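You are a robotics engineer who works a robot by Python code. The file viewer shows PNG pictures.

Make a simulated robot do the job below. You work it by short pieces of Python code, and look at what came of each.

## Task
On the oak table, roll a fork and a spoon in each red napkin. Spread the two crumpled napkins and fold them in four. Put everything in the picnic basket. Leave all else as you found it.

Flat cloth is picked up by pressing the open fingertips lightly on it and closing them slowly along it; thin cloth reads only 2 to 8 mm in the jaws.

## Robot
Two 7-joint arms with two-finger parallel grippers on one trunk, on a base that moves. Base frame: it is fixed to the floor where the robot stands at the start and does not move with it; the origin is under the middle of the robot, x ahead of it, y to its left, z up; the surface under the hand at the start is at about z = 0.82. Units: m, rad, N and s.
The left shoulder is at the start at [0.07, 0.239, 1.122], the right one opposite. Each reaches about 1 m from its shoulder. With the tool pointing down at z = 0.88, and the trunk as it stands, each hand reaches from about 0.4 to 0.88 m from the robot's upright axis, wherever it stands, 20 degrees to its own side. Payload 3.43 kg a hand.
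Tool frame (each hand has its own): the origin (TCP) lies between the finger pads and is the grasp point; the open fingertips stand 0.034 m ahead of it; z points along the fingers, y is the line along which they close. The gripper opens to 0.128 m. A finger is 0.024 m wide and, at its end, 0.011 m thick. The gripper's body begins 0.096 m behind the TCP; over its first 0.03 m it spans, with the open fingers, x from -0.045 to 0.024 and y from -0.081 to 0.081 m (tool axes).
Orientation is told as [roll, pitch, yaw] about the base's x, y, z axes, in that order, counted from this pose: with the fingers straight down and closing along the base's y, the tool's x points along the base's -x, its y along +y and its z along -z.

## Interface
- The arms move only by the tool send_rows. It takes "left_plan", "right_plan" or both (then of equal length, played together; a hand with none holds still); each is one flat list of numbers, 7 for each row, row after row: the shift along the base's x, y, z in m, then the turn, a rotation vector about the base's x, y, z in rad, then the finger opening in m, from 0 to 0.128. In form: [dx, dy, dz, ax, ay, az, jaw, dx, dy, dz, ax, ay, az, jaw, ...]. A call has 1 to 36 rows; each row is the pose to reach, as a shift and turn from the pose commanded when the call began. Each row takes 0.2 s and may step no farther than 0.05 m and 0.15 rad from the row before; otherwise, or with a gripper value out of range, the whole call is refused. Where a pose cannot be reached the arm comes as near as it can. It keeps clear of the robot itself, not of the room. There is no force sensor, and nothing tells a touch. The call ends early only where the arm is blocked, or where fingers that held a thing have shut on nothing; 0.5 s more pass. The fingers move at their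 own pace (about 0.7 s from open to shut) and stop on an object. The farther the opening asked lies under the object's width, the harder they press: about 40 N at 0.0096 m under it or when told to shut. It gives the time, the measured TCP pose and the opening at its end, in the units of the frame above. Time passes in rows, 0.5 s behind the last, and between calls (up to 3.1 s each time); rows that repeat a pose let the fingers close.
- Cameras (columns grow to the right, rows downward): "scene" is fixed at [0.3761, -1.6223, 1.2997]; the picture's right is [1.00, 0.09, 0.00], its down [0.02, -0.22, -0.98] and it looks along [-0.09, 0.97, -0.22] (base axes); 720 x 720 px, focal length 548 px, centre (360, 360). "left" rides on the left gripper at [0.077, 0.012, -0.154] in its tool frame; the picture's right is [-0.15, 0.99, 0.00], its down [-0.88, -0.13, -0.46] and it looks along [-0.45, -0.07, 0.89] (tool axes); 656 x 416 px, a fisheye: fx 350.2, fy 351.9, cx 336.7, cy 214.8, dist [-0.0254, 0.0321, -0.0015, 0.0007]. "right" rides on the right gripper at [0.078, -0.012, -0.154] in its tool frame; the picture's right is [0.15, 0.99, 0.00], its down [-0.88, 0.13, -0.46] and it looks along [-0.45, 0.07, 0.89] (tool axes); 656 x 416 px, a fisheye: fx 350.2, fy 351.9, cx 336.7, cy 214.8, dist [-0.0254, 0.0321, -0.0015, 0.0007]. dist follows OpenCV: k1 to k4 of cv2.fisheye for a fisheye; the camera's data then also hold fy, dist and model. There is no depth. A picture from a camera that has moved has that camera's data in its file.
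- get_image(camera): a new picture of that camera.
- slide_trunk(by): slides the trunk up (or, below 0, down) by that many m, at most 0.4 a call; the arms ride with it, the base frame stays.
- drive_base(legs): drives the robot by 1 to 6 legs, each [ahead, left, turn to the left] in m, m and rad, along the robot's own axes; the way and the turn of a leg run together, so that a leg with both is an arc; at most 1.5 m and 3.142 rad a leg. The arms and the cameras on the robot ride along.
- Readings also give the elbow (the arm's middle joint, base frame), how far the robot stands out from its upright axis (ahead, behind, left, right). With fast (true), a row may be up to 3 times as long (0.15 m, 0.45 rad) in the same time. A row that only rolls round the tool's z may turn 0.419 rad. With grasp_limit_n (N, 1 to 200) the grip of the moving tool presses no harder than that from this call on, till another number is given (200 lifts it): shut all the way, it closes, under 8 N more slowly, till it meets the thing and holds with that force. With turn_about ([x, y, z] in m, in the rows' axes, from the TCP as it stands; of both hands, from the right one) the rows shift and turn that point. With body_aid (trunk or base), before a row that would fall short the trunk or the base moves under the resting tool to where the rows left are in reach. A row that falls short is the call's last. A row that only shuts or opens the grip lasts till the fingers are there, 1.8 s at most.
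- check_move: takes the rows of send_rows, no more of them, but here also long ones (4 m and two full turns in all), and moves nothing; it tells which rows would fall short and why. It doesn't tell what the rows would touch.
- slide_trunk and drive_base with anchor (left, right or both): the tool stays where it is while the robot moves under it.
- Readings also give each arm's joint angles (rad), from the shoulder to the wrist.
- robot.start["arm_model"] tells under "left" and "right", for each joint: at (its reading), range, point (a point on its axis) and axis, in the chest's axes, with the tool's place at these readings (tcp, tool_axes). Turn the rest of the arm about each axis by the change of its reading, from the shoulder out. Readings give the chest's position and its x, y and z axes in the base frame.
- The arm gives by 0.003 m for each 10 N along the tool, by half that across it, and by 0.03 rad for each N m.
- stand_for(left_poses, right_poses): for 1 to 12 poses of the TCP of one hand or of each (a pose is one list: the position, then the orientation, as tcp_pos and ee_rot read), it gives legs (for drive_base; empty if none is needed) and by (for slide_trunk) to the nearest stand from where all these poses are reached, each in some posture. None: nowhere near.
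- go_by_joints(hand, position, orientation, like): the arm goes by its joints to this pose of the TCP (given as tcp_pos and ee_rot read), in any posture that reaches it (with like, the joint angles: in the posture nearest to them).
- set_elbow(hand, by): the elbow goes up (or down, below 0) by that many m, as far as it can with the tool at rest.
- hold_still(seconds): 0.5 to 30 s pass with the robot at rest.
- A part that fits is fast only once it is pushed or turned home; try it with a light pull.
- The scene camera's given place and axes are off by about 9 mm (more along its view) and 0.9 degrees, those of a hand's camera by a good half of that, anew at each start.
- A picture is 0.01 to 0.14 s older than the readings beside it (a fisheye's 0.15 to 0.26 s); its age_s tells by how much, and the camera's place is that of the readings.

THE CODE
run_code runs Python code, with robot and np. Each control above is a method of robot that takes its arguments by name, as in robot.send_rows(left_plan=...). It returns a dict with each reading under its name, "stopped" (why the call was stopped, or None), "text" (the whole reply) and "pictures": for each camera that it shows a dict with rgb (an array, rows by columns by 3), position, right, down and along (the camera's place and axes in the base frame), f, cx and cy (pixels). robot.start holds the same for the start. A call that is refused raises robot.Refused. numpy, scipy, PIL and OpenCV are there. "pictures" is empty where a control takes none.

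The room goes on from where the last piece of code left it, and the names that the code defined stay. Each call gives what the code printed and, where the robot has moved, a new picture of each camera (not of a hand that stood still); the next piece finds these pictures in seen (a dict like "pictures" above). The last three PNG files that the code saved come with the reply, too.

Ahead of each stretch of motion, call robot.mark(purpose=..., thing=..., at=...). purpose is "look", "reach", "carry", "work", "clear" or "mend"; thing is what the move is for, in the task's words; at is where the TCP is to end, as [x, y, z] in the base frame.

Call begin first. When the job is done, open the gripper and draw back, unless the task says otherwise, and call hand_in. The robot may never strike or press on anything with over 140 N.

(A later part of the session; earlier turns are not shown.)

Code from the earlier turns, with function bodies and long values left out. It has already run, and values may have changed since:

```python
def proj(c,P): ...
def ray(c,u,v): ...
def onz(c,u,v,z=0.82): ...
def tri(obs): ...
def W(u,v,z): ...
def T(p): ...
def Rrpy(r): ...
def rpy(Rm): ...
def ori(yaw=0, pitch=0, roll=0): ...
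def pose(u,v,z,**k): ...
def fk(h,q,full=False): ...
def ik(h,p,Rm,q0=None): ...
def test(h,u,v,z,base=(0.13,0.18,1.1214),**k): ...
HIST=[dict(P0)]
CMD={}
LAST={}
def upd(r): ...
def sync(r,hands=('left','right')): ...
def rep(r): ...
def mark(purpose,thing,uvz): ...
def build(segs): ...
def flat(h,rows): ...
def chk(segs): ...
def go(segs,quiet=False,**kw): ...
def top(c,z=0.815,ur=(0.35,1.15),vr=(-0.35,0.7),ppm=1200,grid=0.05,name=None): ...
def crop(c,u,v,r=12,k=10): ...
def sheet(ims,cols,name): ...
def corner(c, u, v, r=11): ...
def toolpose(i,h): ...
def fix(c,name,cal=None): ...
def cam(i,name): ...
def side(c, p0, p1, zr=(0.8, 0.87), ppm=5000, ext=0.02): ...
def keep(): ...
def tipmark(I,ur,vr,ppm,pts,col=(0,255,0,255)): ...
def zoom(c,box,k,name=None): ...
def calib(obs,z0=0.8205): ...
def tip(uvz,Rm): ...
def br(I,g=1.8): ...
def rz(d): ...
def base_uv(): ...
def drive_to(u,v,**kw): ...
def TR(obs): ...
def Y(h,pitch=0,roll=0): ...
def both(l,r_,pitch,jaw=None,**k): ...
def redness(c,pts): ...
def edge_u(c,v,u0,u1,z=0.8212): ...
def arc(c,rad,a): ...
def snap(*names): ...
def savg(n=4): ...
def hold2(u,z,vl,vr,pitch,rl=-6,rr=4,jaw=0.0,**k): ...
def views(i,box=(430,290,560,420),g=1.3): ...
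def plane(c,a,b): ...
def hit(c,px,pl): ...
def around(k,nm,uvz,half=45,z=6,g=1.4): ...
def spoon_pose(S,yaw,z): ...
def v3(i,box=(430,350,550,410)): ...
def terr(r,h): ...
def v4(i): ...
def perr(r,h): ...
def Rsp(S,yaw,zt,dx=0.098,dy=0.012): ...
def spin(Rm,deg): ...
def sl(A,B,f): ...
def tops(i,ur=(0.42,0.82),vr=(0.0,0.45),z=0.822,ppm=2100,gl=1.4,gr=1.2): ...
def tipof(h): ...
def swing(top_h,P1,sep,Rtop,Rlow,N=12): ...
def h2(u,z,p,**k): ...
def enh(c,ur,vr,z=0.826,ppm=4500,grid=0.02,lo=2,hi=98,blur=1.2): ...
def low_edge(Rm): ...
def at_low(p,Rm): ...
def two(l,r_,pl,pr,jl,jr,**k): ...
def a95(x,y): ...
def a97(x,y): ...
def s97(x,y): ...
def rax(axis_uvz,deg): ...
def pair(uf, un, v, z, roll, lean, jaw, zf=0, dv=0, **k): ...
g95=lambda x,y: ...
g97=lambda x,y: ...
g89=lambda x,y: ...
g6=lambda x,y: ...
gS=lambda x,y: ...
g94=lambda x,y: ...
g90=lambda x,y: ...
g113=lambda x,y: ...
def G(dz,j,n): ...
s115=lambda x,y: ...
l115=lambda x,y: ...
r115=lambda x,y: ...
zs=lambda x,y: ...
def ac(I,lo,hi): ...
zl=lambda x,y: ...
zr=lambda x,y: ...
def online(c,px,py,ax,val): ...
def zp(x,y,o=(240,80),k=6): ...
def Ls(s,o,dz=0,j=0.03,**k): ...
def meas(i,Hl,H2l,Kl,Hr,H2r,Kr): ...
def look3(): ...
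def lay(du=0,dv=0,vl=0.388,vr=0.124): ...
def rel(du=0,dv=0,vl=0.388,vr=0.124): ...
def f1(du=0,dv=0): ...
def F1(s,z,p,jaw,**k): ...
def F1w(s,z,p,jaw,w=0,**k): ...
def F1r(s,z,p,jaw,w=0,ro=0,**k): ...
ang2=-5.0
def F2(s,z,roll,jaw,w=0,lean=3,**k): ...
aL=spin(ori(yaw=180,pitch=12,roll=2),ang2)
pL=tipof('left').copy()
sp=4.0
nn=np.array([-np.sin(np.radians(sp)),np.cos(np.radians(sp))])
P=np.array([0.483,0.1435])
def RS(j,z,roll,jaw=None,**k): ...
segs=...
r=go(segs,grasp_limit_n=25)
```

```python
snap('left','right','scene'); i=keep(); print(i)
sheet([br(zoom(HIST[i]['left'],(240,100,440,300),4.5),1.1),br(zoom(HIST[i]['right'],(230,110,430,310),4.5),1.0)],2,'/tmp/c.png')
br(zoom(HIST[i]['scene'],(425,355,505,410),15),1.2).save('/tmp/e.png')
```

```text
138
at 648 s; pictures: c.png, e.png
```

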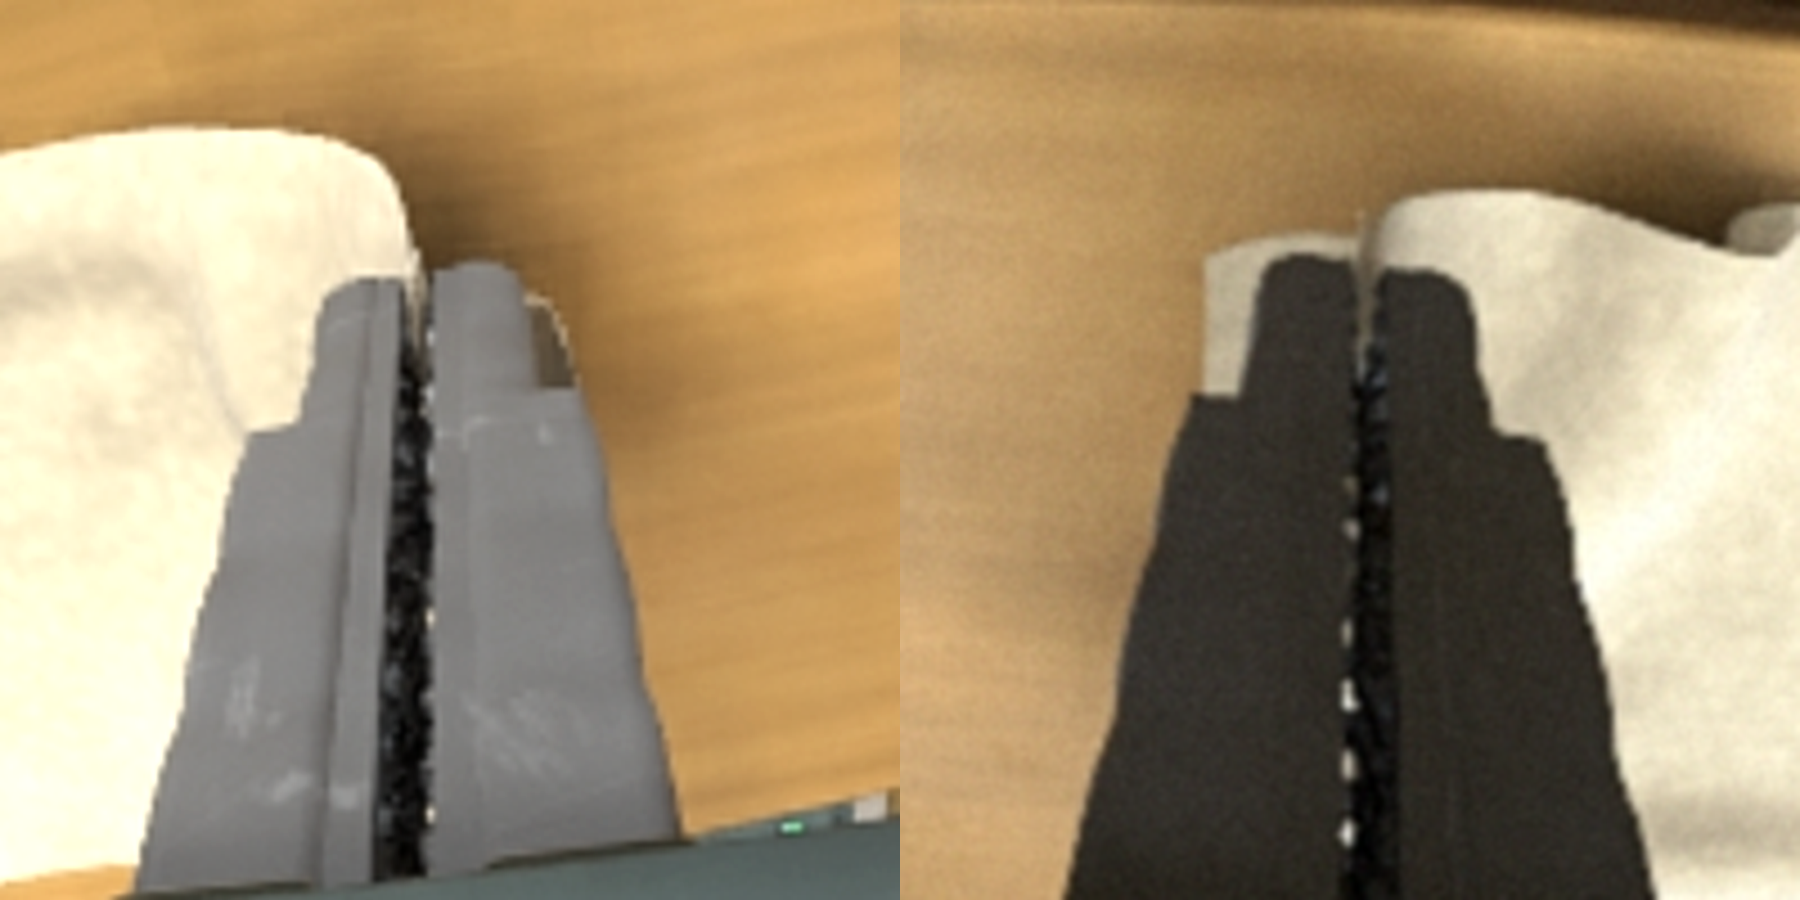

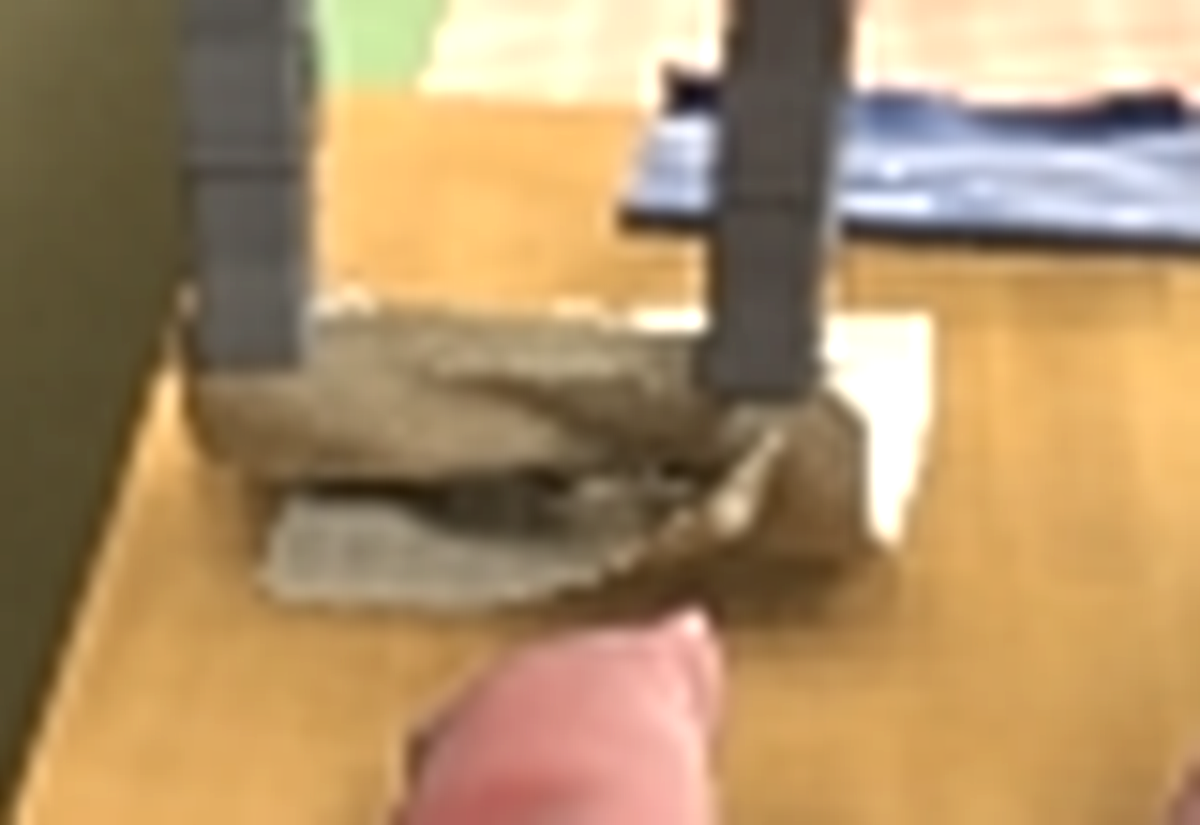

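```python
tops(138,ur=(0.42,0.66),vr=(0.08,0.42),z=0.8215,ppm=2800,gl=1.0,gr=1.0)
R3=cam(138,'right'); S3=cam(138,'scene')
a=zp(1207-900,257,(230,110),4.5); print(np.round(T(onz(R3,*a,0.8215)),4), TR([(R3,*a),(S3,425+265/15,355+585/15)]))
```

```text
[0.4742 0.1327 0.8215] (array([0.4707, 0.1326, 0.8236]), [[-0.4, -3.6], [0.7, -0.3]])
at 648 s; pictures: b.png
```

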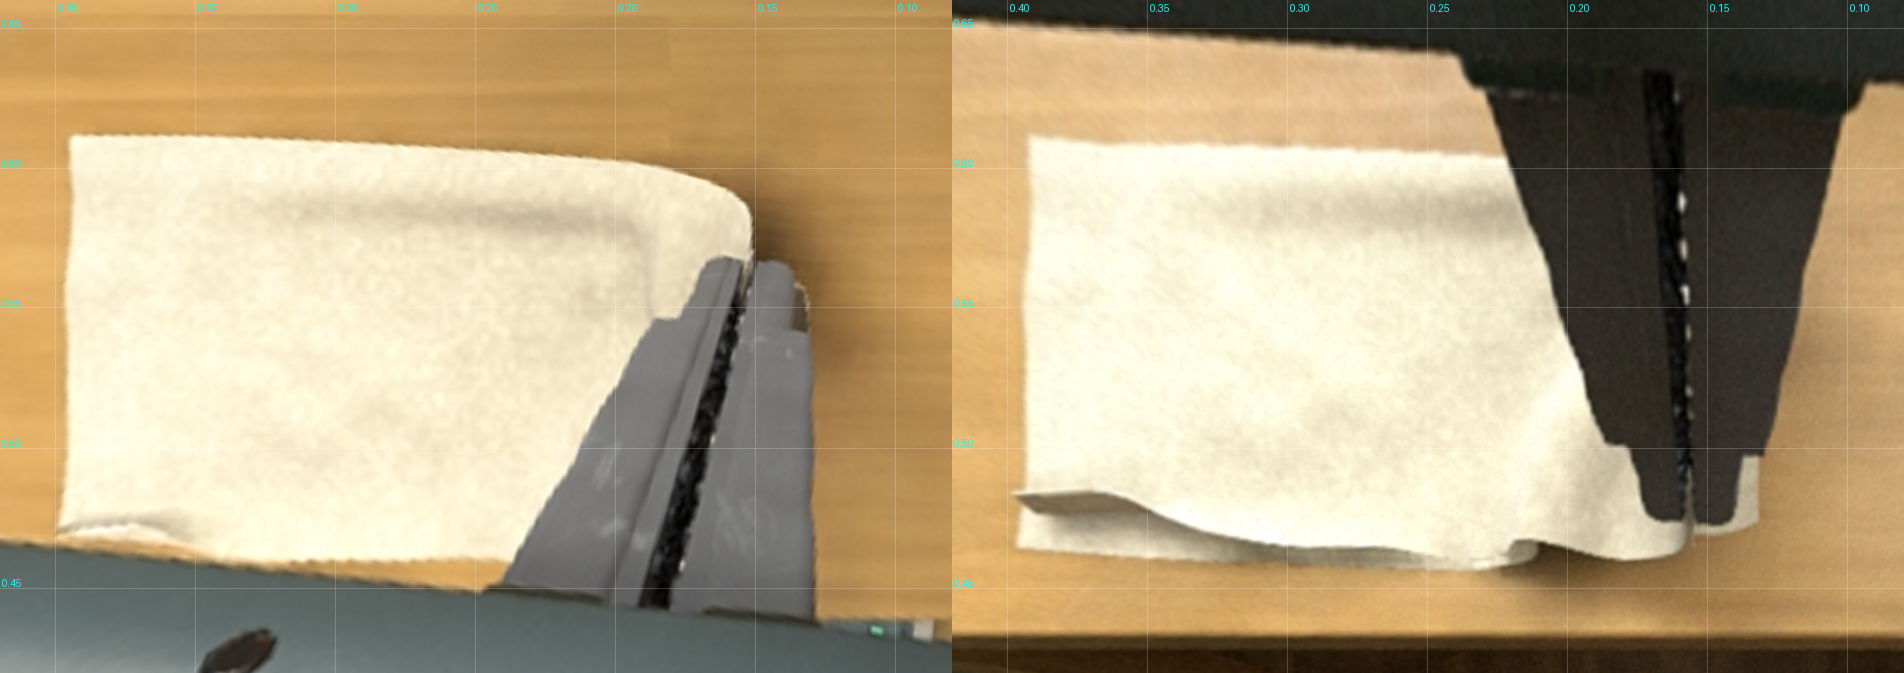

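```python
mark('mend','grey napkin, lower corner',tip((0.461,0.137,0.822),ori(yaw=-5)))
def LR(lp,rp,roll,jaw=0.0,ll=8,spn=-5,**k):
    a=spin(ori(yaw=180,pitch=ll,roll=2),ang2); b=spin(ori(yaw=0,pitch=0,roll=roll),spn)
    return dict(left=(tip(lp,a),a,0.0),right=(tip(rp,b),b,jaw),**k)
segs=[LR((0.572,0.142,0.845),(0.487,0.160,0.838),10,n=3),LR((0.572,0.138,0.836),(0.488,0.160,0.8225),10,n=2),LR((0.570,0.130,0.832),(0.461,0.137,0.8222),10,n=5)]
r=chk(segs)
if 'every row' in r['text']: r=go(segs,grasp_limit_n=25)
```

```text
10 rows: every row is in reach
t 650.8 stopped: None
left uvz [0.5728 0.1294 0.8657] err mm [-1.8  1.   0.1] rot err [ 0.001 -0.004 -0.003] jaw 0.0023 q [ 1.61 -0.17 -2.1   1.13 -1.17  1.2   1.07]
right uvz [0.4616 0.1332 0.857 ] err mm [1.1 2.1 1.3] rot err [ 0.003 -0.005 -0.001] jaw 0.002 q [ 1.59  0.61 -2.06  2.11 -1.85  0.98 -1.48]
at 651 s; pictures: scene, right, left
```

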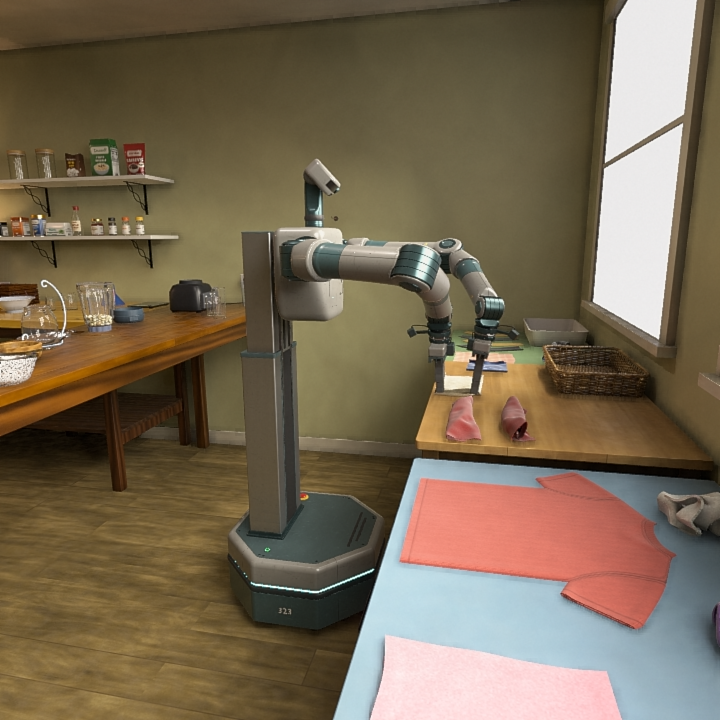

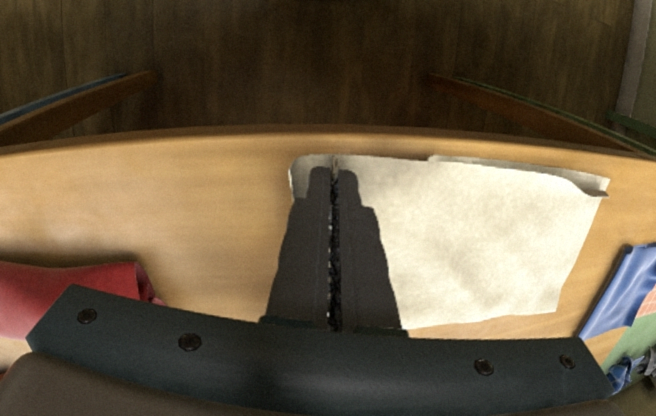

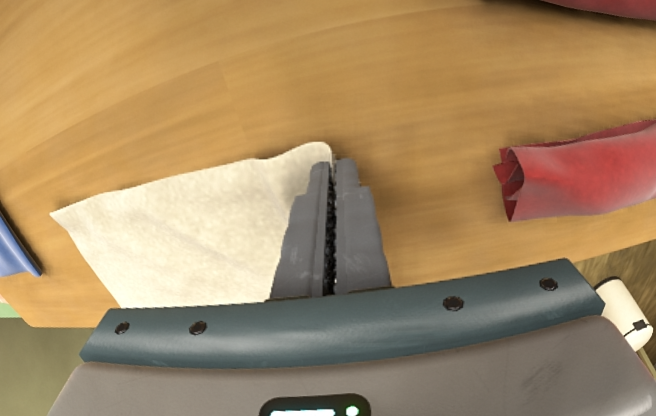

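```python
snap('left','right','scene'); i=keep(); print(i)
tops(i,ur=(0.42,0.66),vr=(0.08,0.42),z=0.8215,ppm=2800,gl=1.0,gr=1.0)
br(zoom(HIST[i]['scene'],(425,355,505,410),15),1.1).save('/tmp/e.png')
```

```text
139
at 651 s; pictures: b.png, e.png
```

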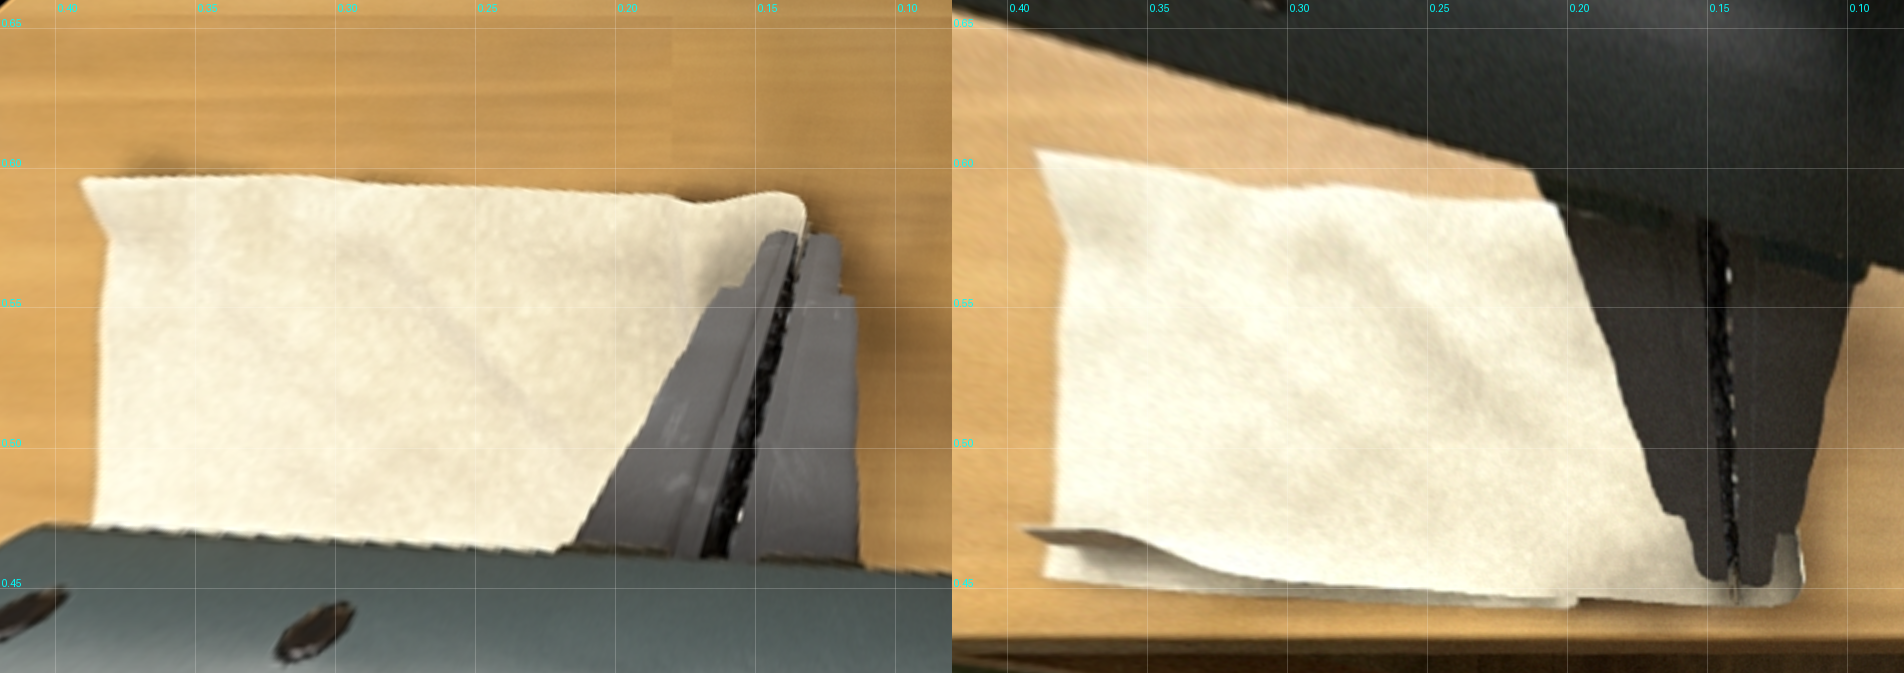

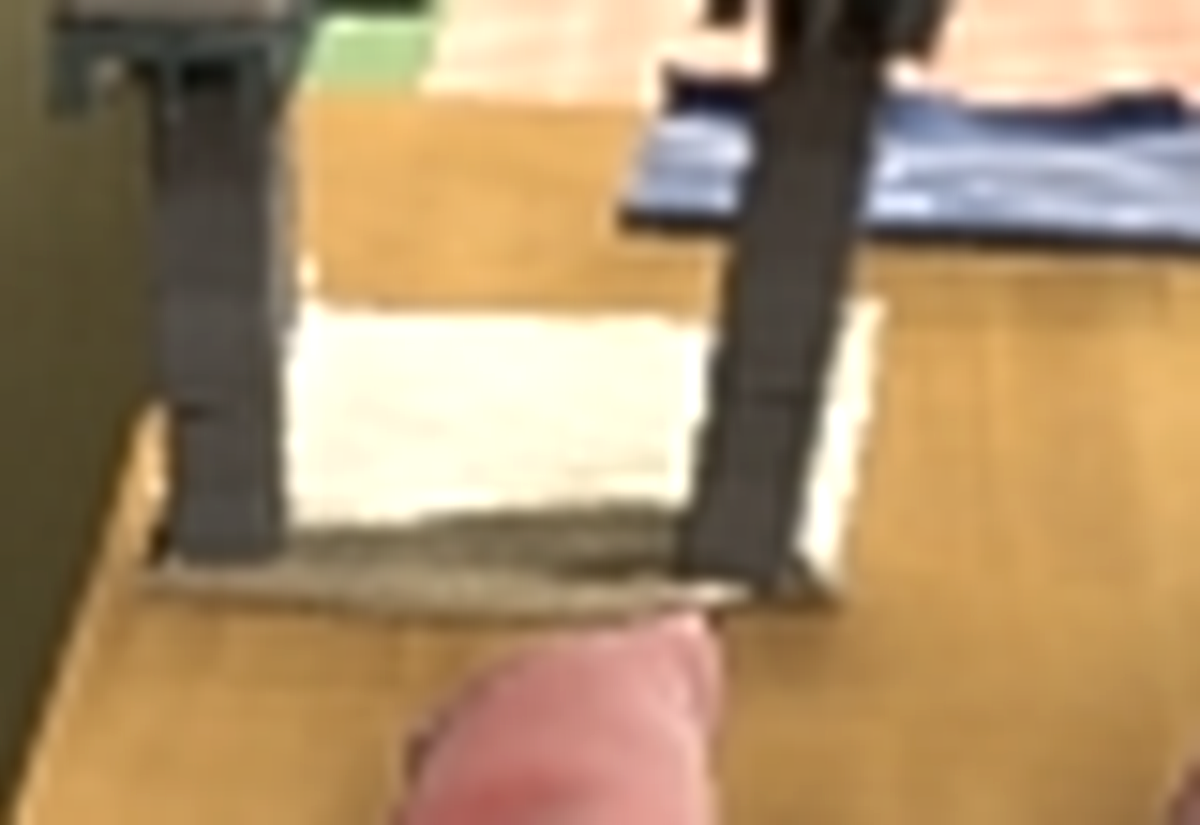

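```python
ac(zoom(HIST[139]['right'],(270,130,470,230),9),40,255).save('/tmp/c.png')
ac(zoom(HIST[138]['right'],(270,130,470,230),9),40,255).save('/tmp/d.png')
ac(zoom(HIST[139]['left'],(30,120,400,320),5),60,255).save('/tmp/e.png')
```

```text
at 651 s; pictures: c.png, d.png, e.png
```

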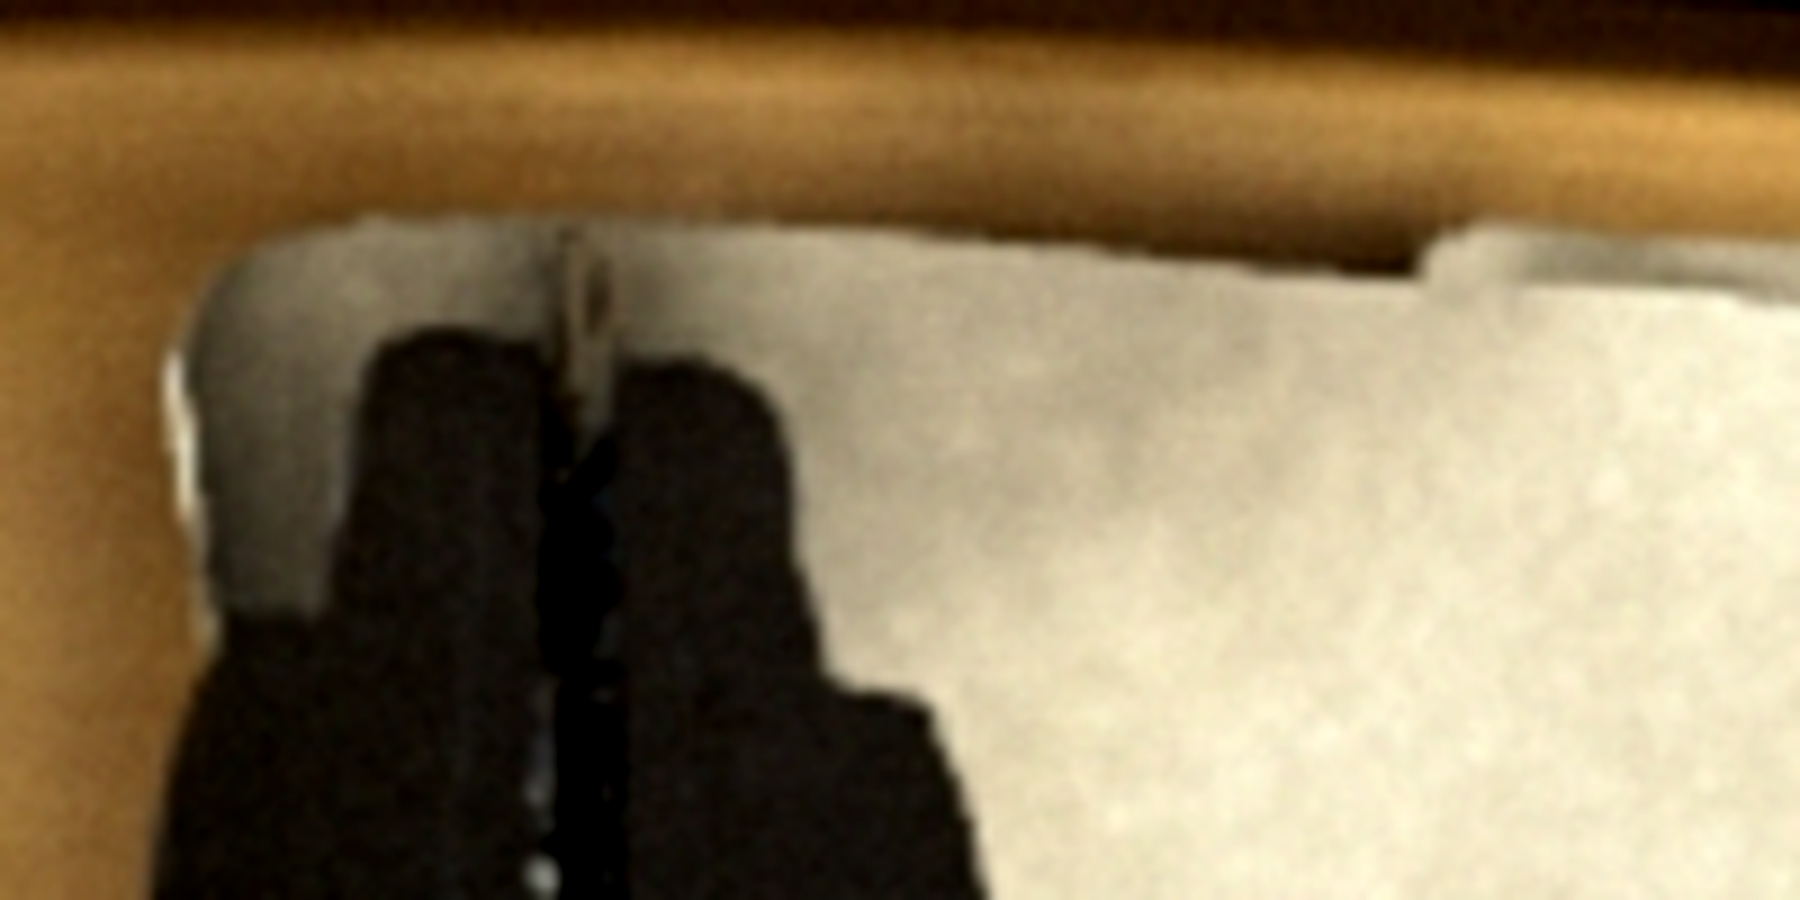

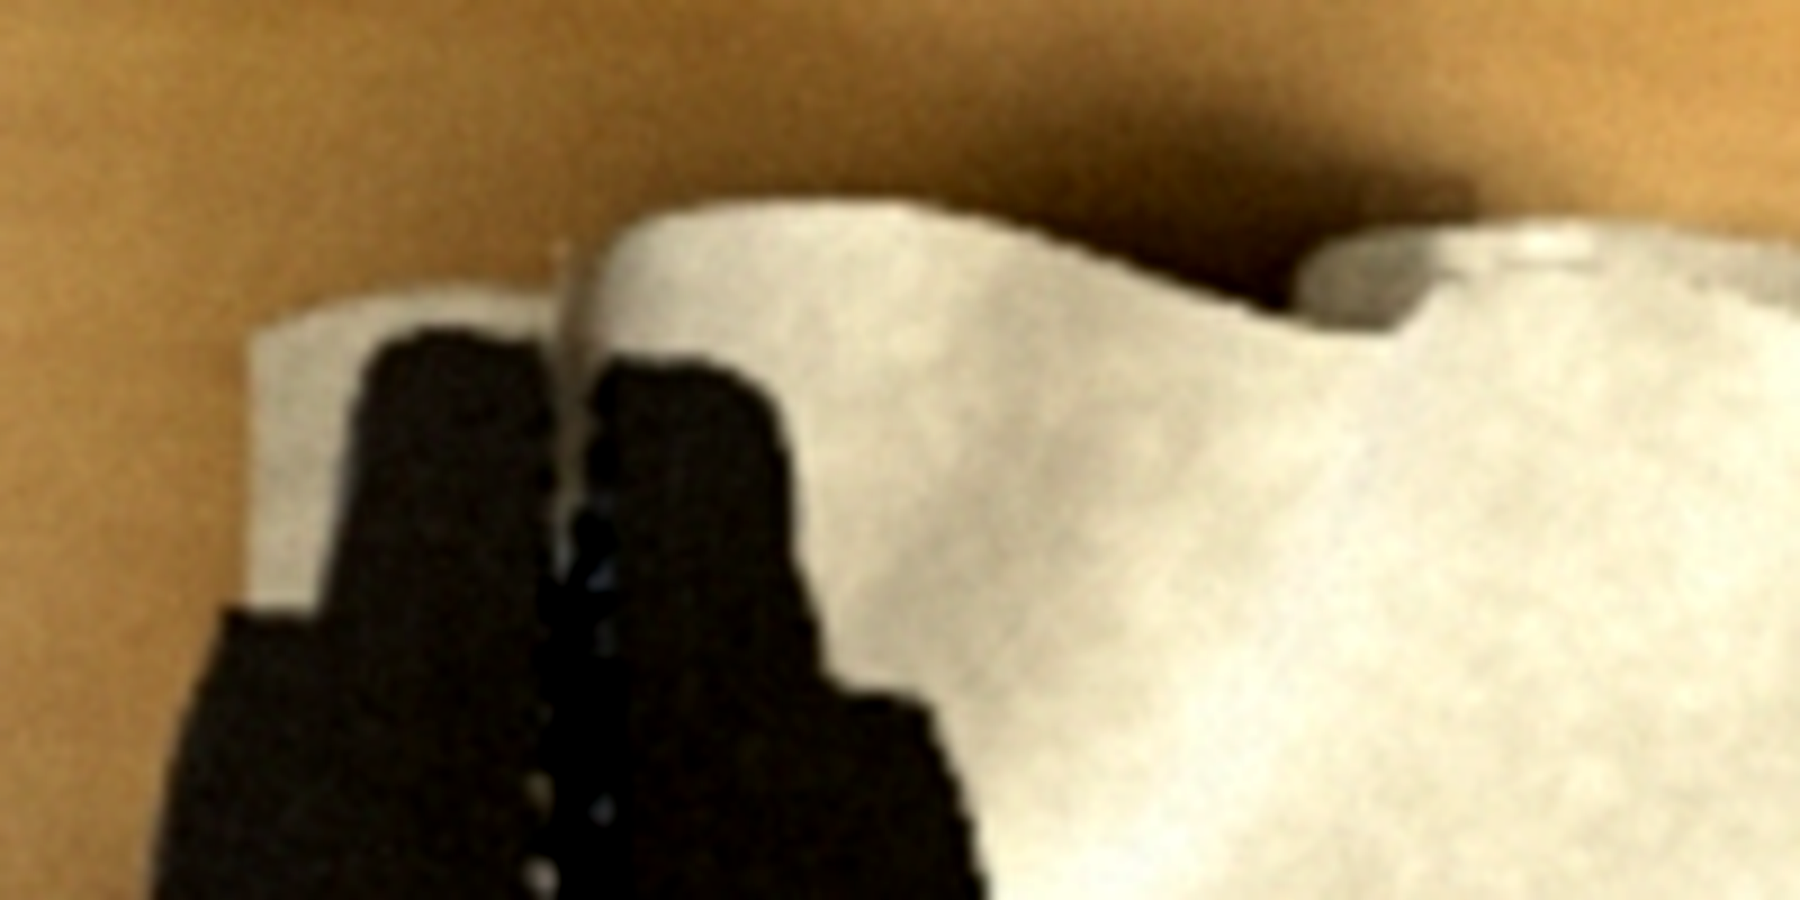

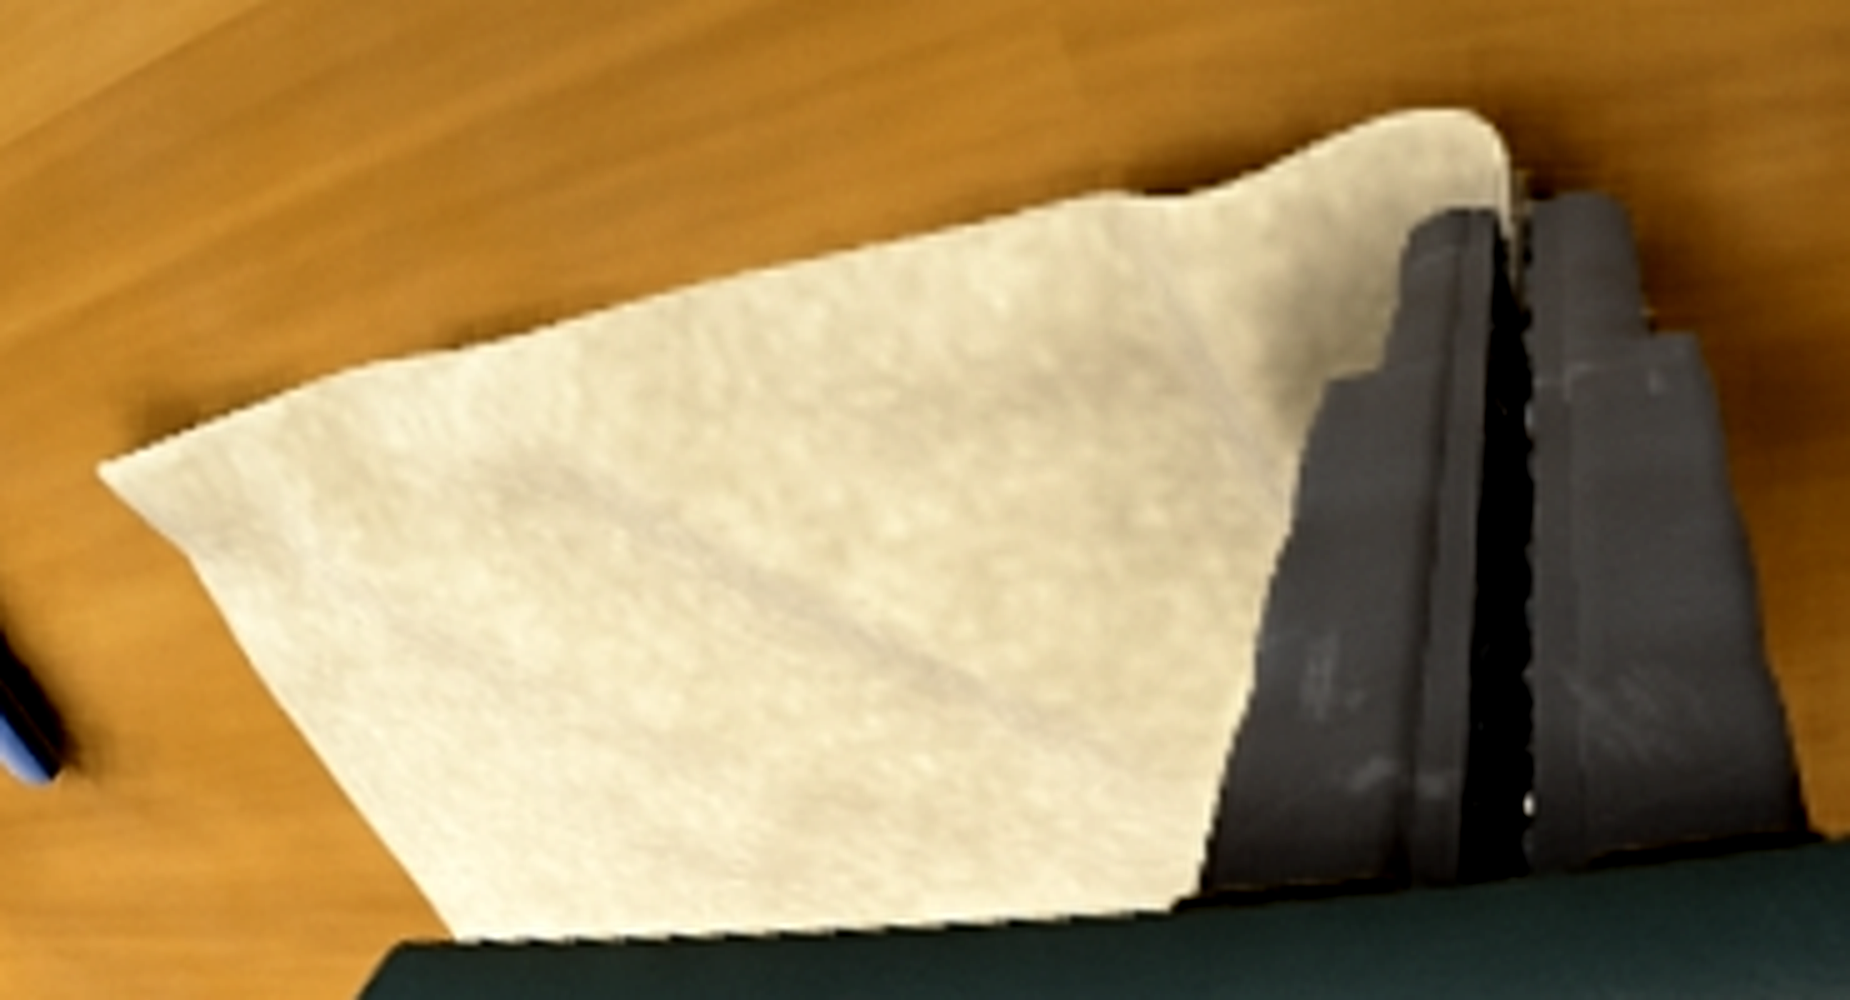

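```python
sp=-3.0; nn=np.array([-np.sin(np.radians(sp)),np.cos(np.radians(sp))]); P=np.array([0.463,0.1385])
aL=CMD['left'][1].copy(); pL=tipof('left').copy()
def RS(j,z,roll,jaw=None,**k):
    b=spin(ori(yaw=0,pitch=0,roll=roll),sp); c=P-nn*j/2
    return dict(right=(tip((*c,z),b),b,j if jaw is None else jaw),**k)
segs=[RS(0,0.8235,-3,n=2),RS(0.044,0.8245,-5,n=5),RS(0.044,0.8170,1.8,n=2)]
r=go(segs,grasp_limit_n=25)
```

```text
t 653.2 stopped: None
left uvz [0.5734 0.1293 0.8657] err mm [-1.2  0.9  0.1] rot err [ 0.002 -0.002 -0.005] jaw 0.0023 q [ 1.61 -0.17 -2.1   1.12 -1.17  1.2   1.06]
right uvz [0.4613 0.1173 0.8546] err mm [-0.5  1.8  3.6] rot err [-0.001  0.003 -0.001] jaw 0.0439 q [ 1.61  0.55 -2.09  2.08 -1.8   1.09 -1.5 ]
at 653 s; pictures: scene, right
```

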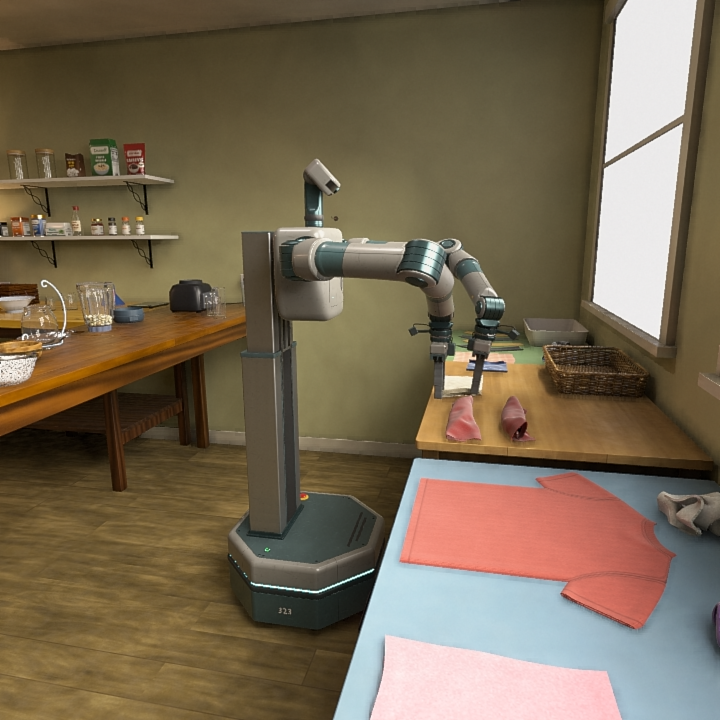

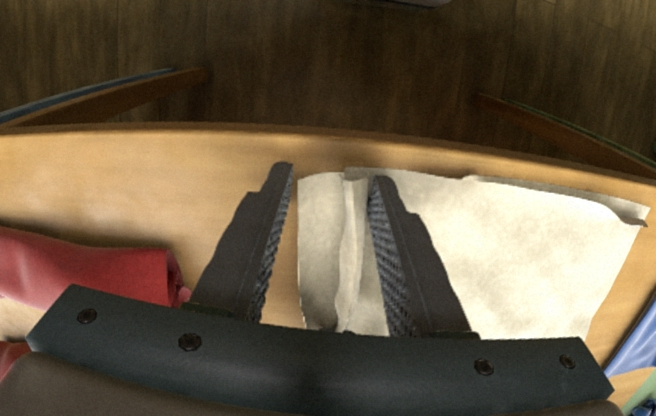

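```python
snap('left','right','scene'); i=keep(); print(i)
ac(zoom(HIST[i]['right'],(250,130,490,330),6),20,255).save('/tmp/c.png')
br(zoom(HIST[i]['scene'],(425,355,505,410),15),1.1).save('/tmp/e.png')
```

```text
140
at 653 s; pictures: c.png, e.png
```

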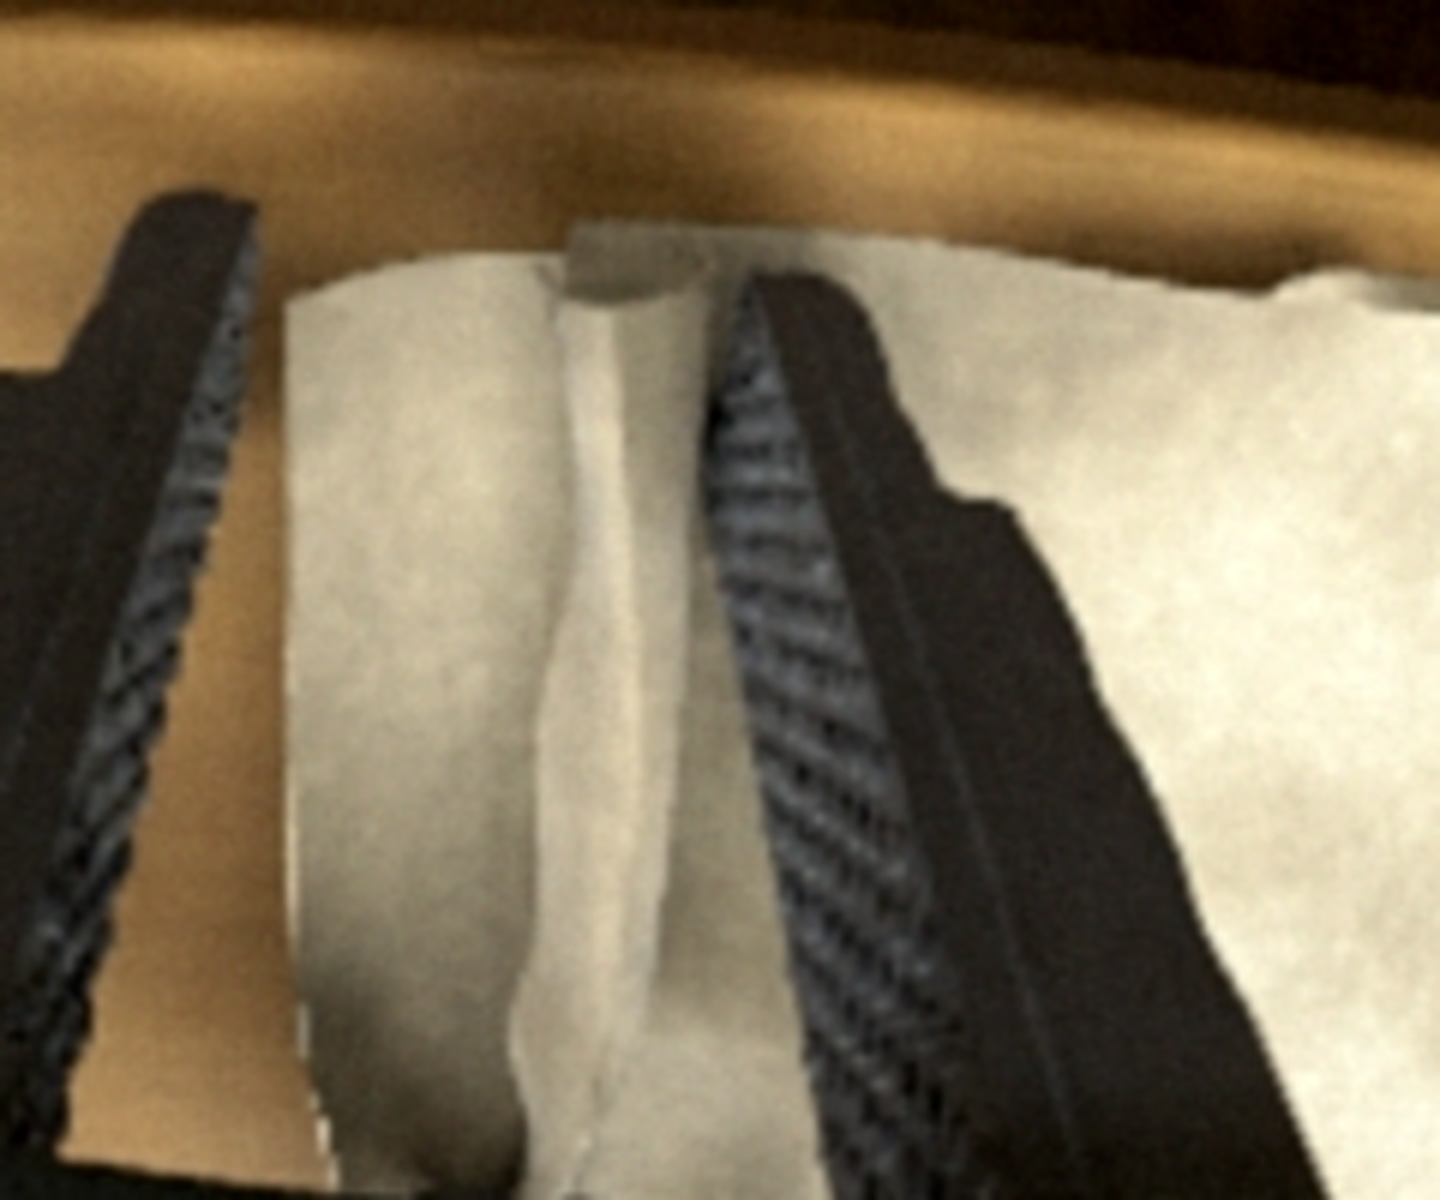

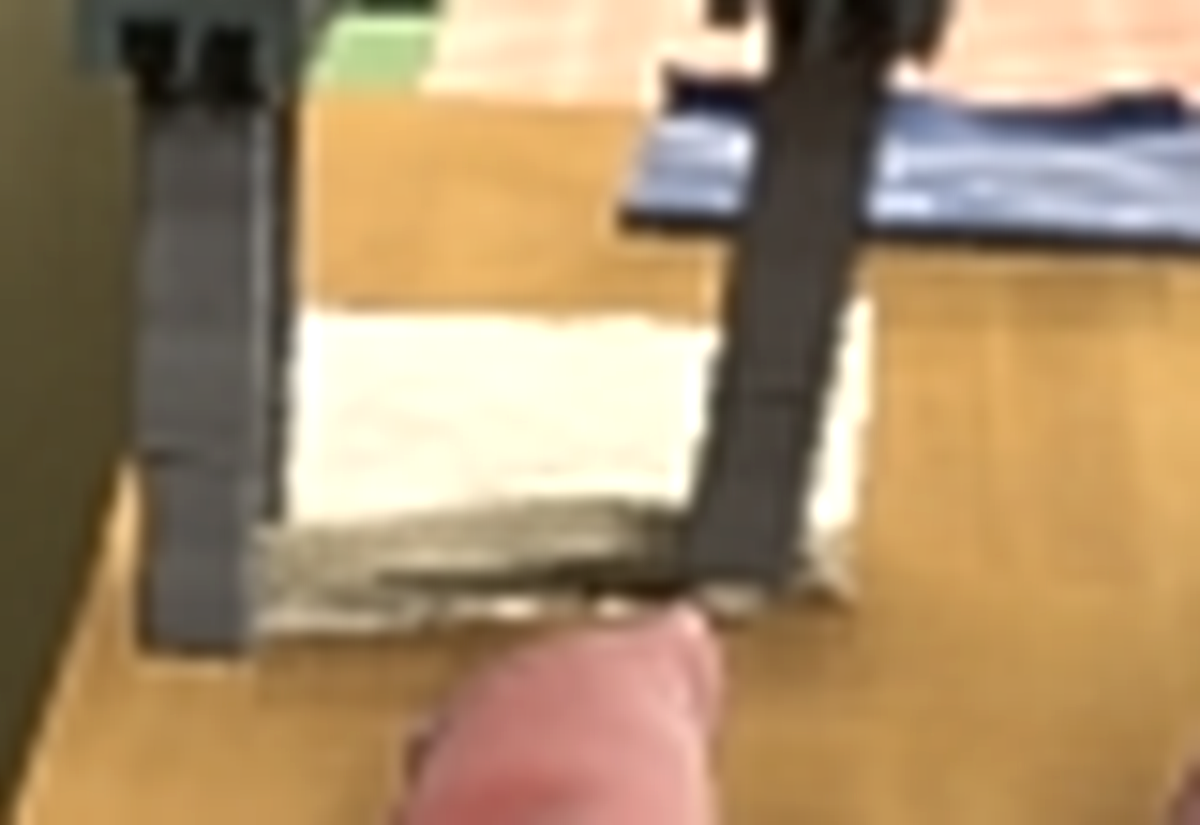

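```python
segs=[RS(0.030,0.8168,1.8,n=3),RS(0.015,0.8168,2.5,n=3),RS(0.0,0.8168,3,n=3),RS(0.0,0.8168,3,n=1)]
r=go(segs,grasp_limit_n=25)
```

```text
t 655.5 stopped: None
left uvz [0.5735 0.1289 0.8658] err mm [-1.1  0.5  0.2] rot err [ 0.002 -0.002 -0.005] jaw 0.0023 q [ 1.61 -0.17 -2.1   1.12 -1.17  1.2   1.06]
right uvz [0.4628 0.1371 0.8548] err mm [-0.1  0.4  4. ] rot err [ 0.002 -0.    -0.   ] jaw 0.0116 q [ 1.62  0.52 -2.08  2.07 -1.79  1.07 -1.48]
at 655 s; pictures: scene, right
```

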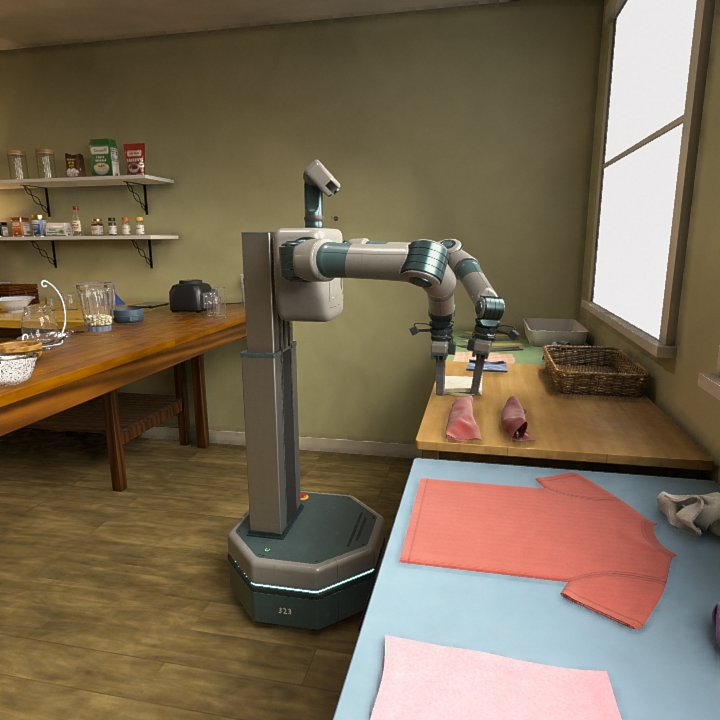

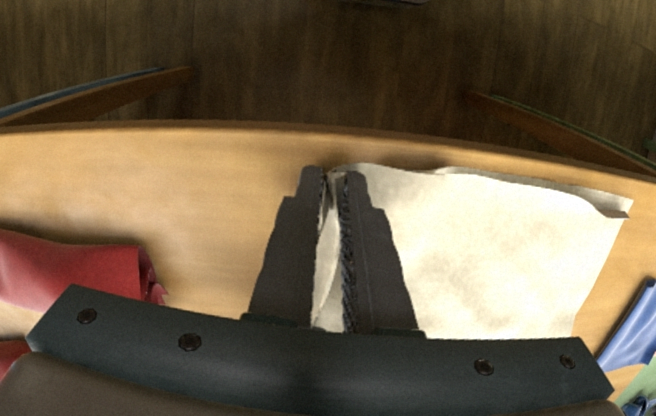

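```python
snap('left','right','scene'); i=keep(); print(i)
ac(zoom(HIST[i]['right'],(270,130,470,250),8),20,255).save('/tmp/c.png')
br(zoom(HIST[i]['scene'],(425,355,505,410),15),1.1).save('/tmp/e.png')
```

```text
141
at 655 s; pictures: c.png, e.png
```

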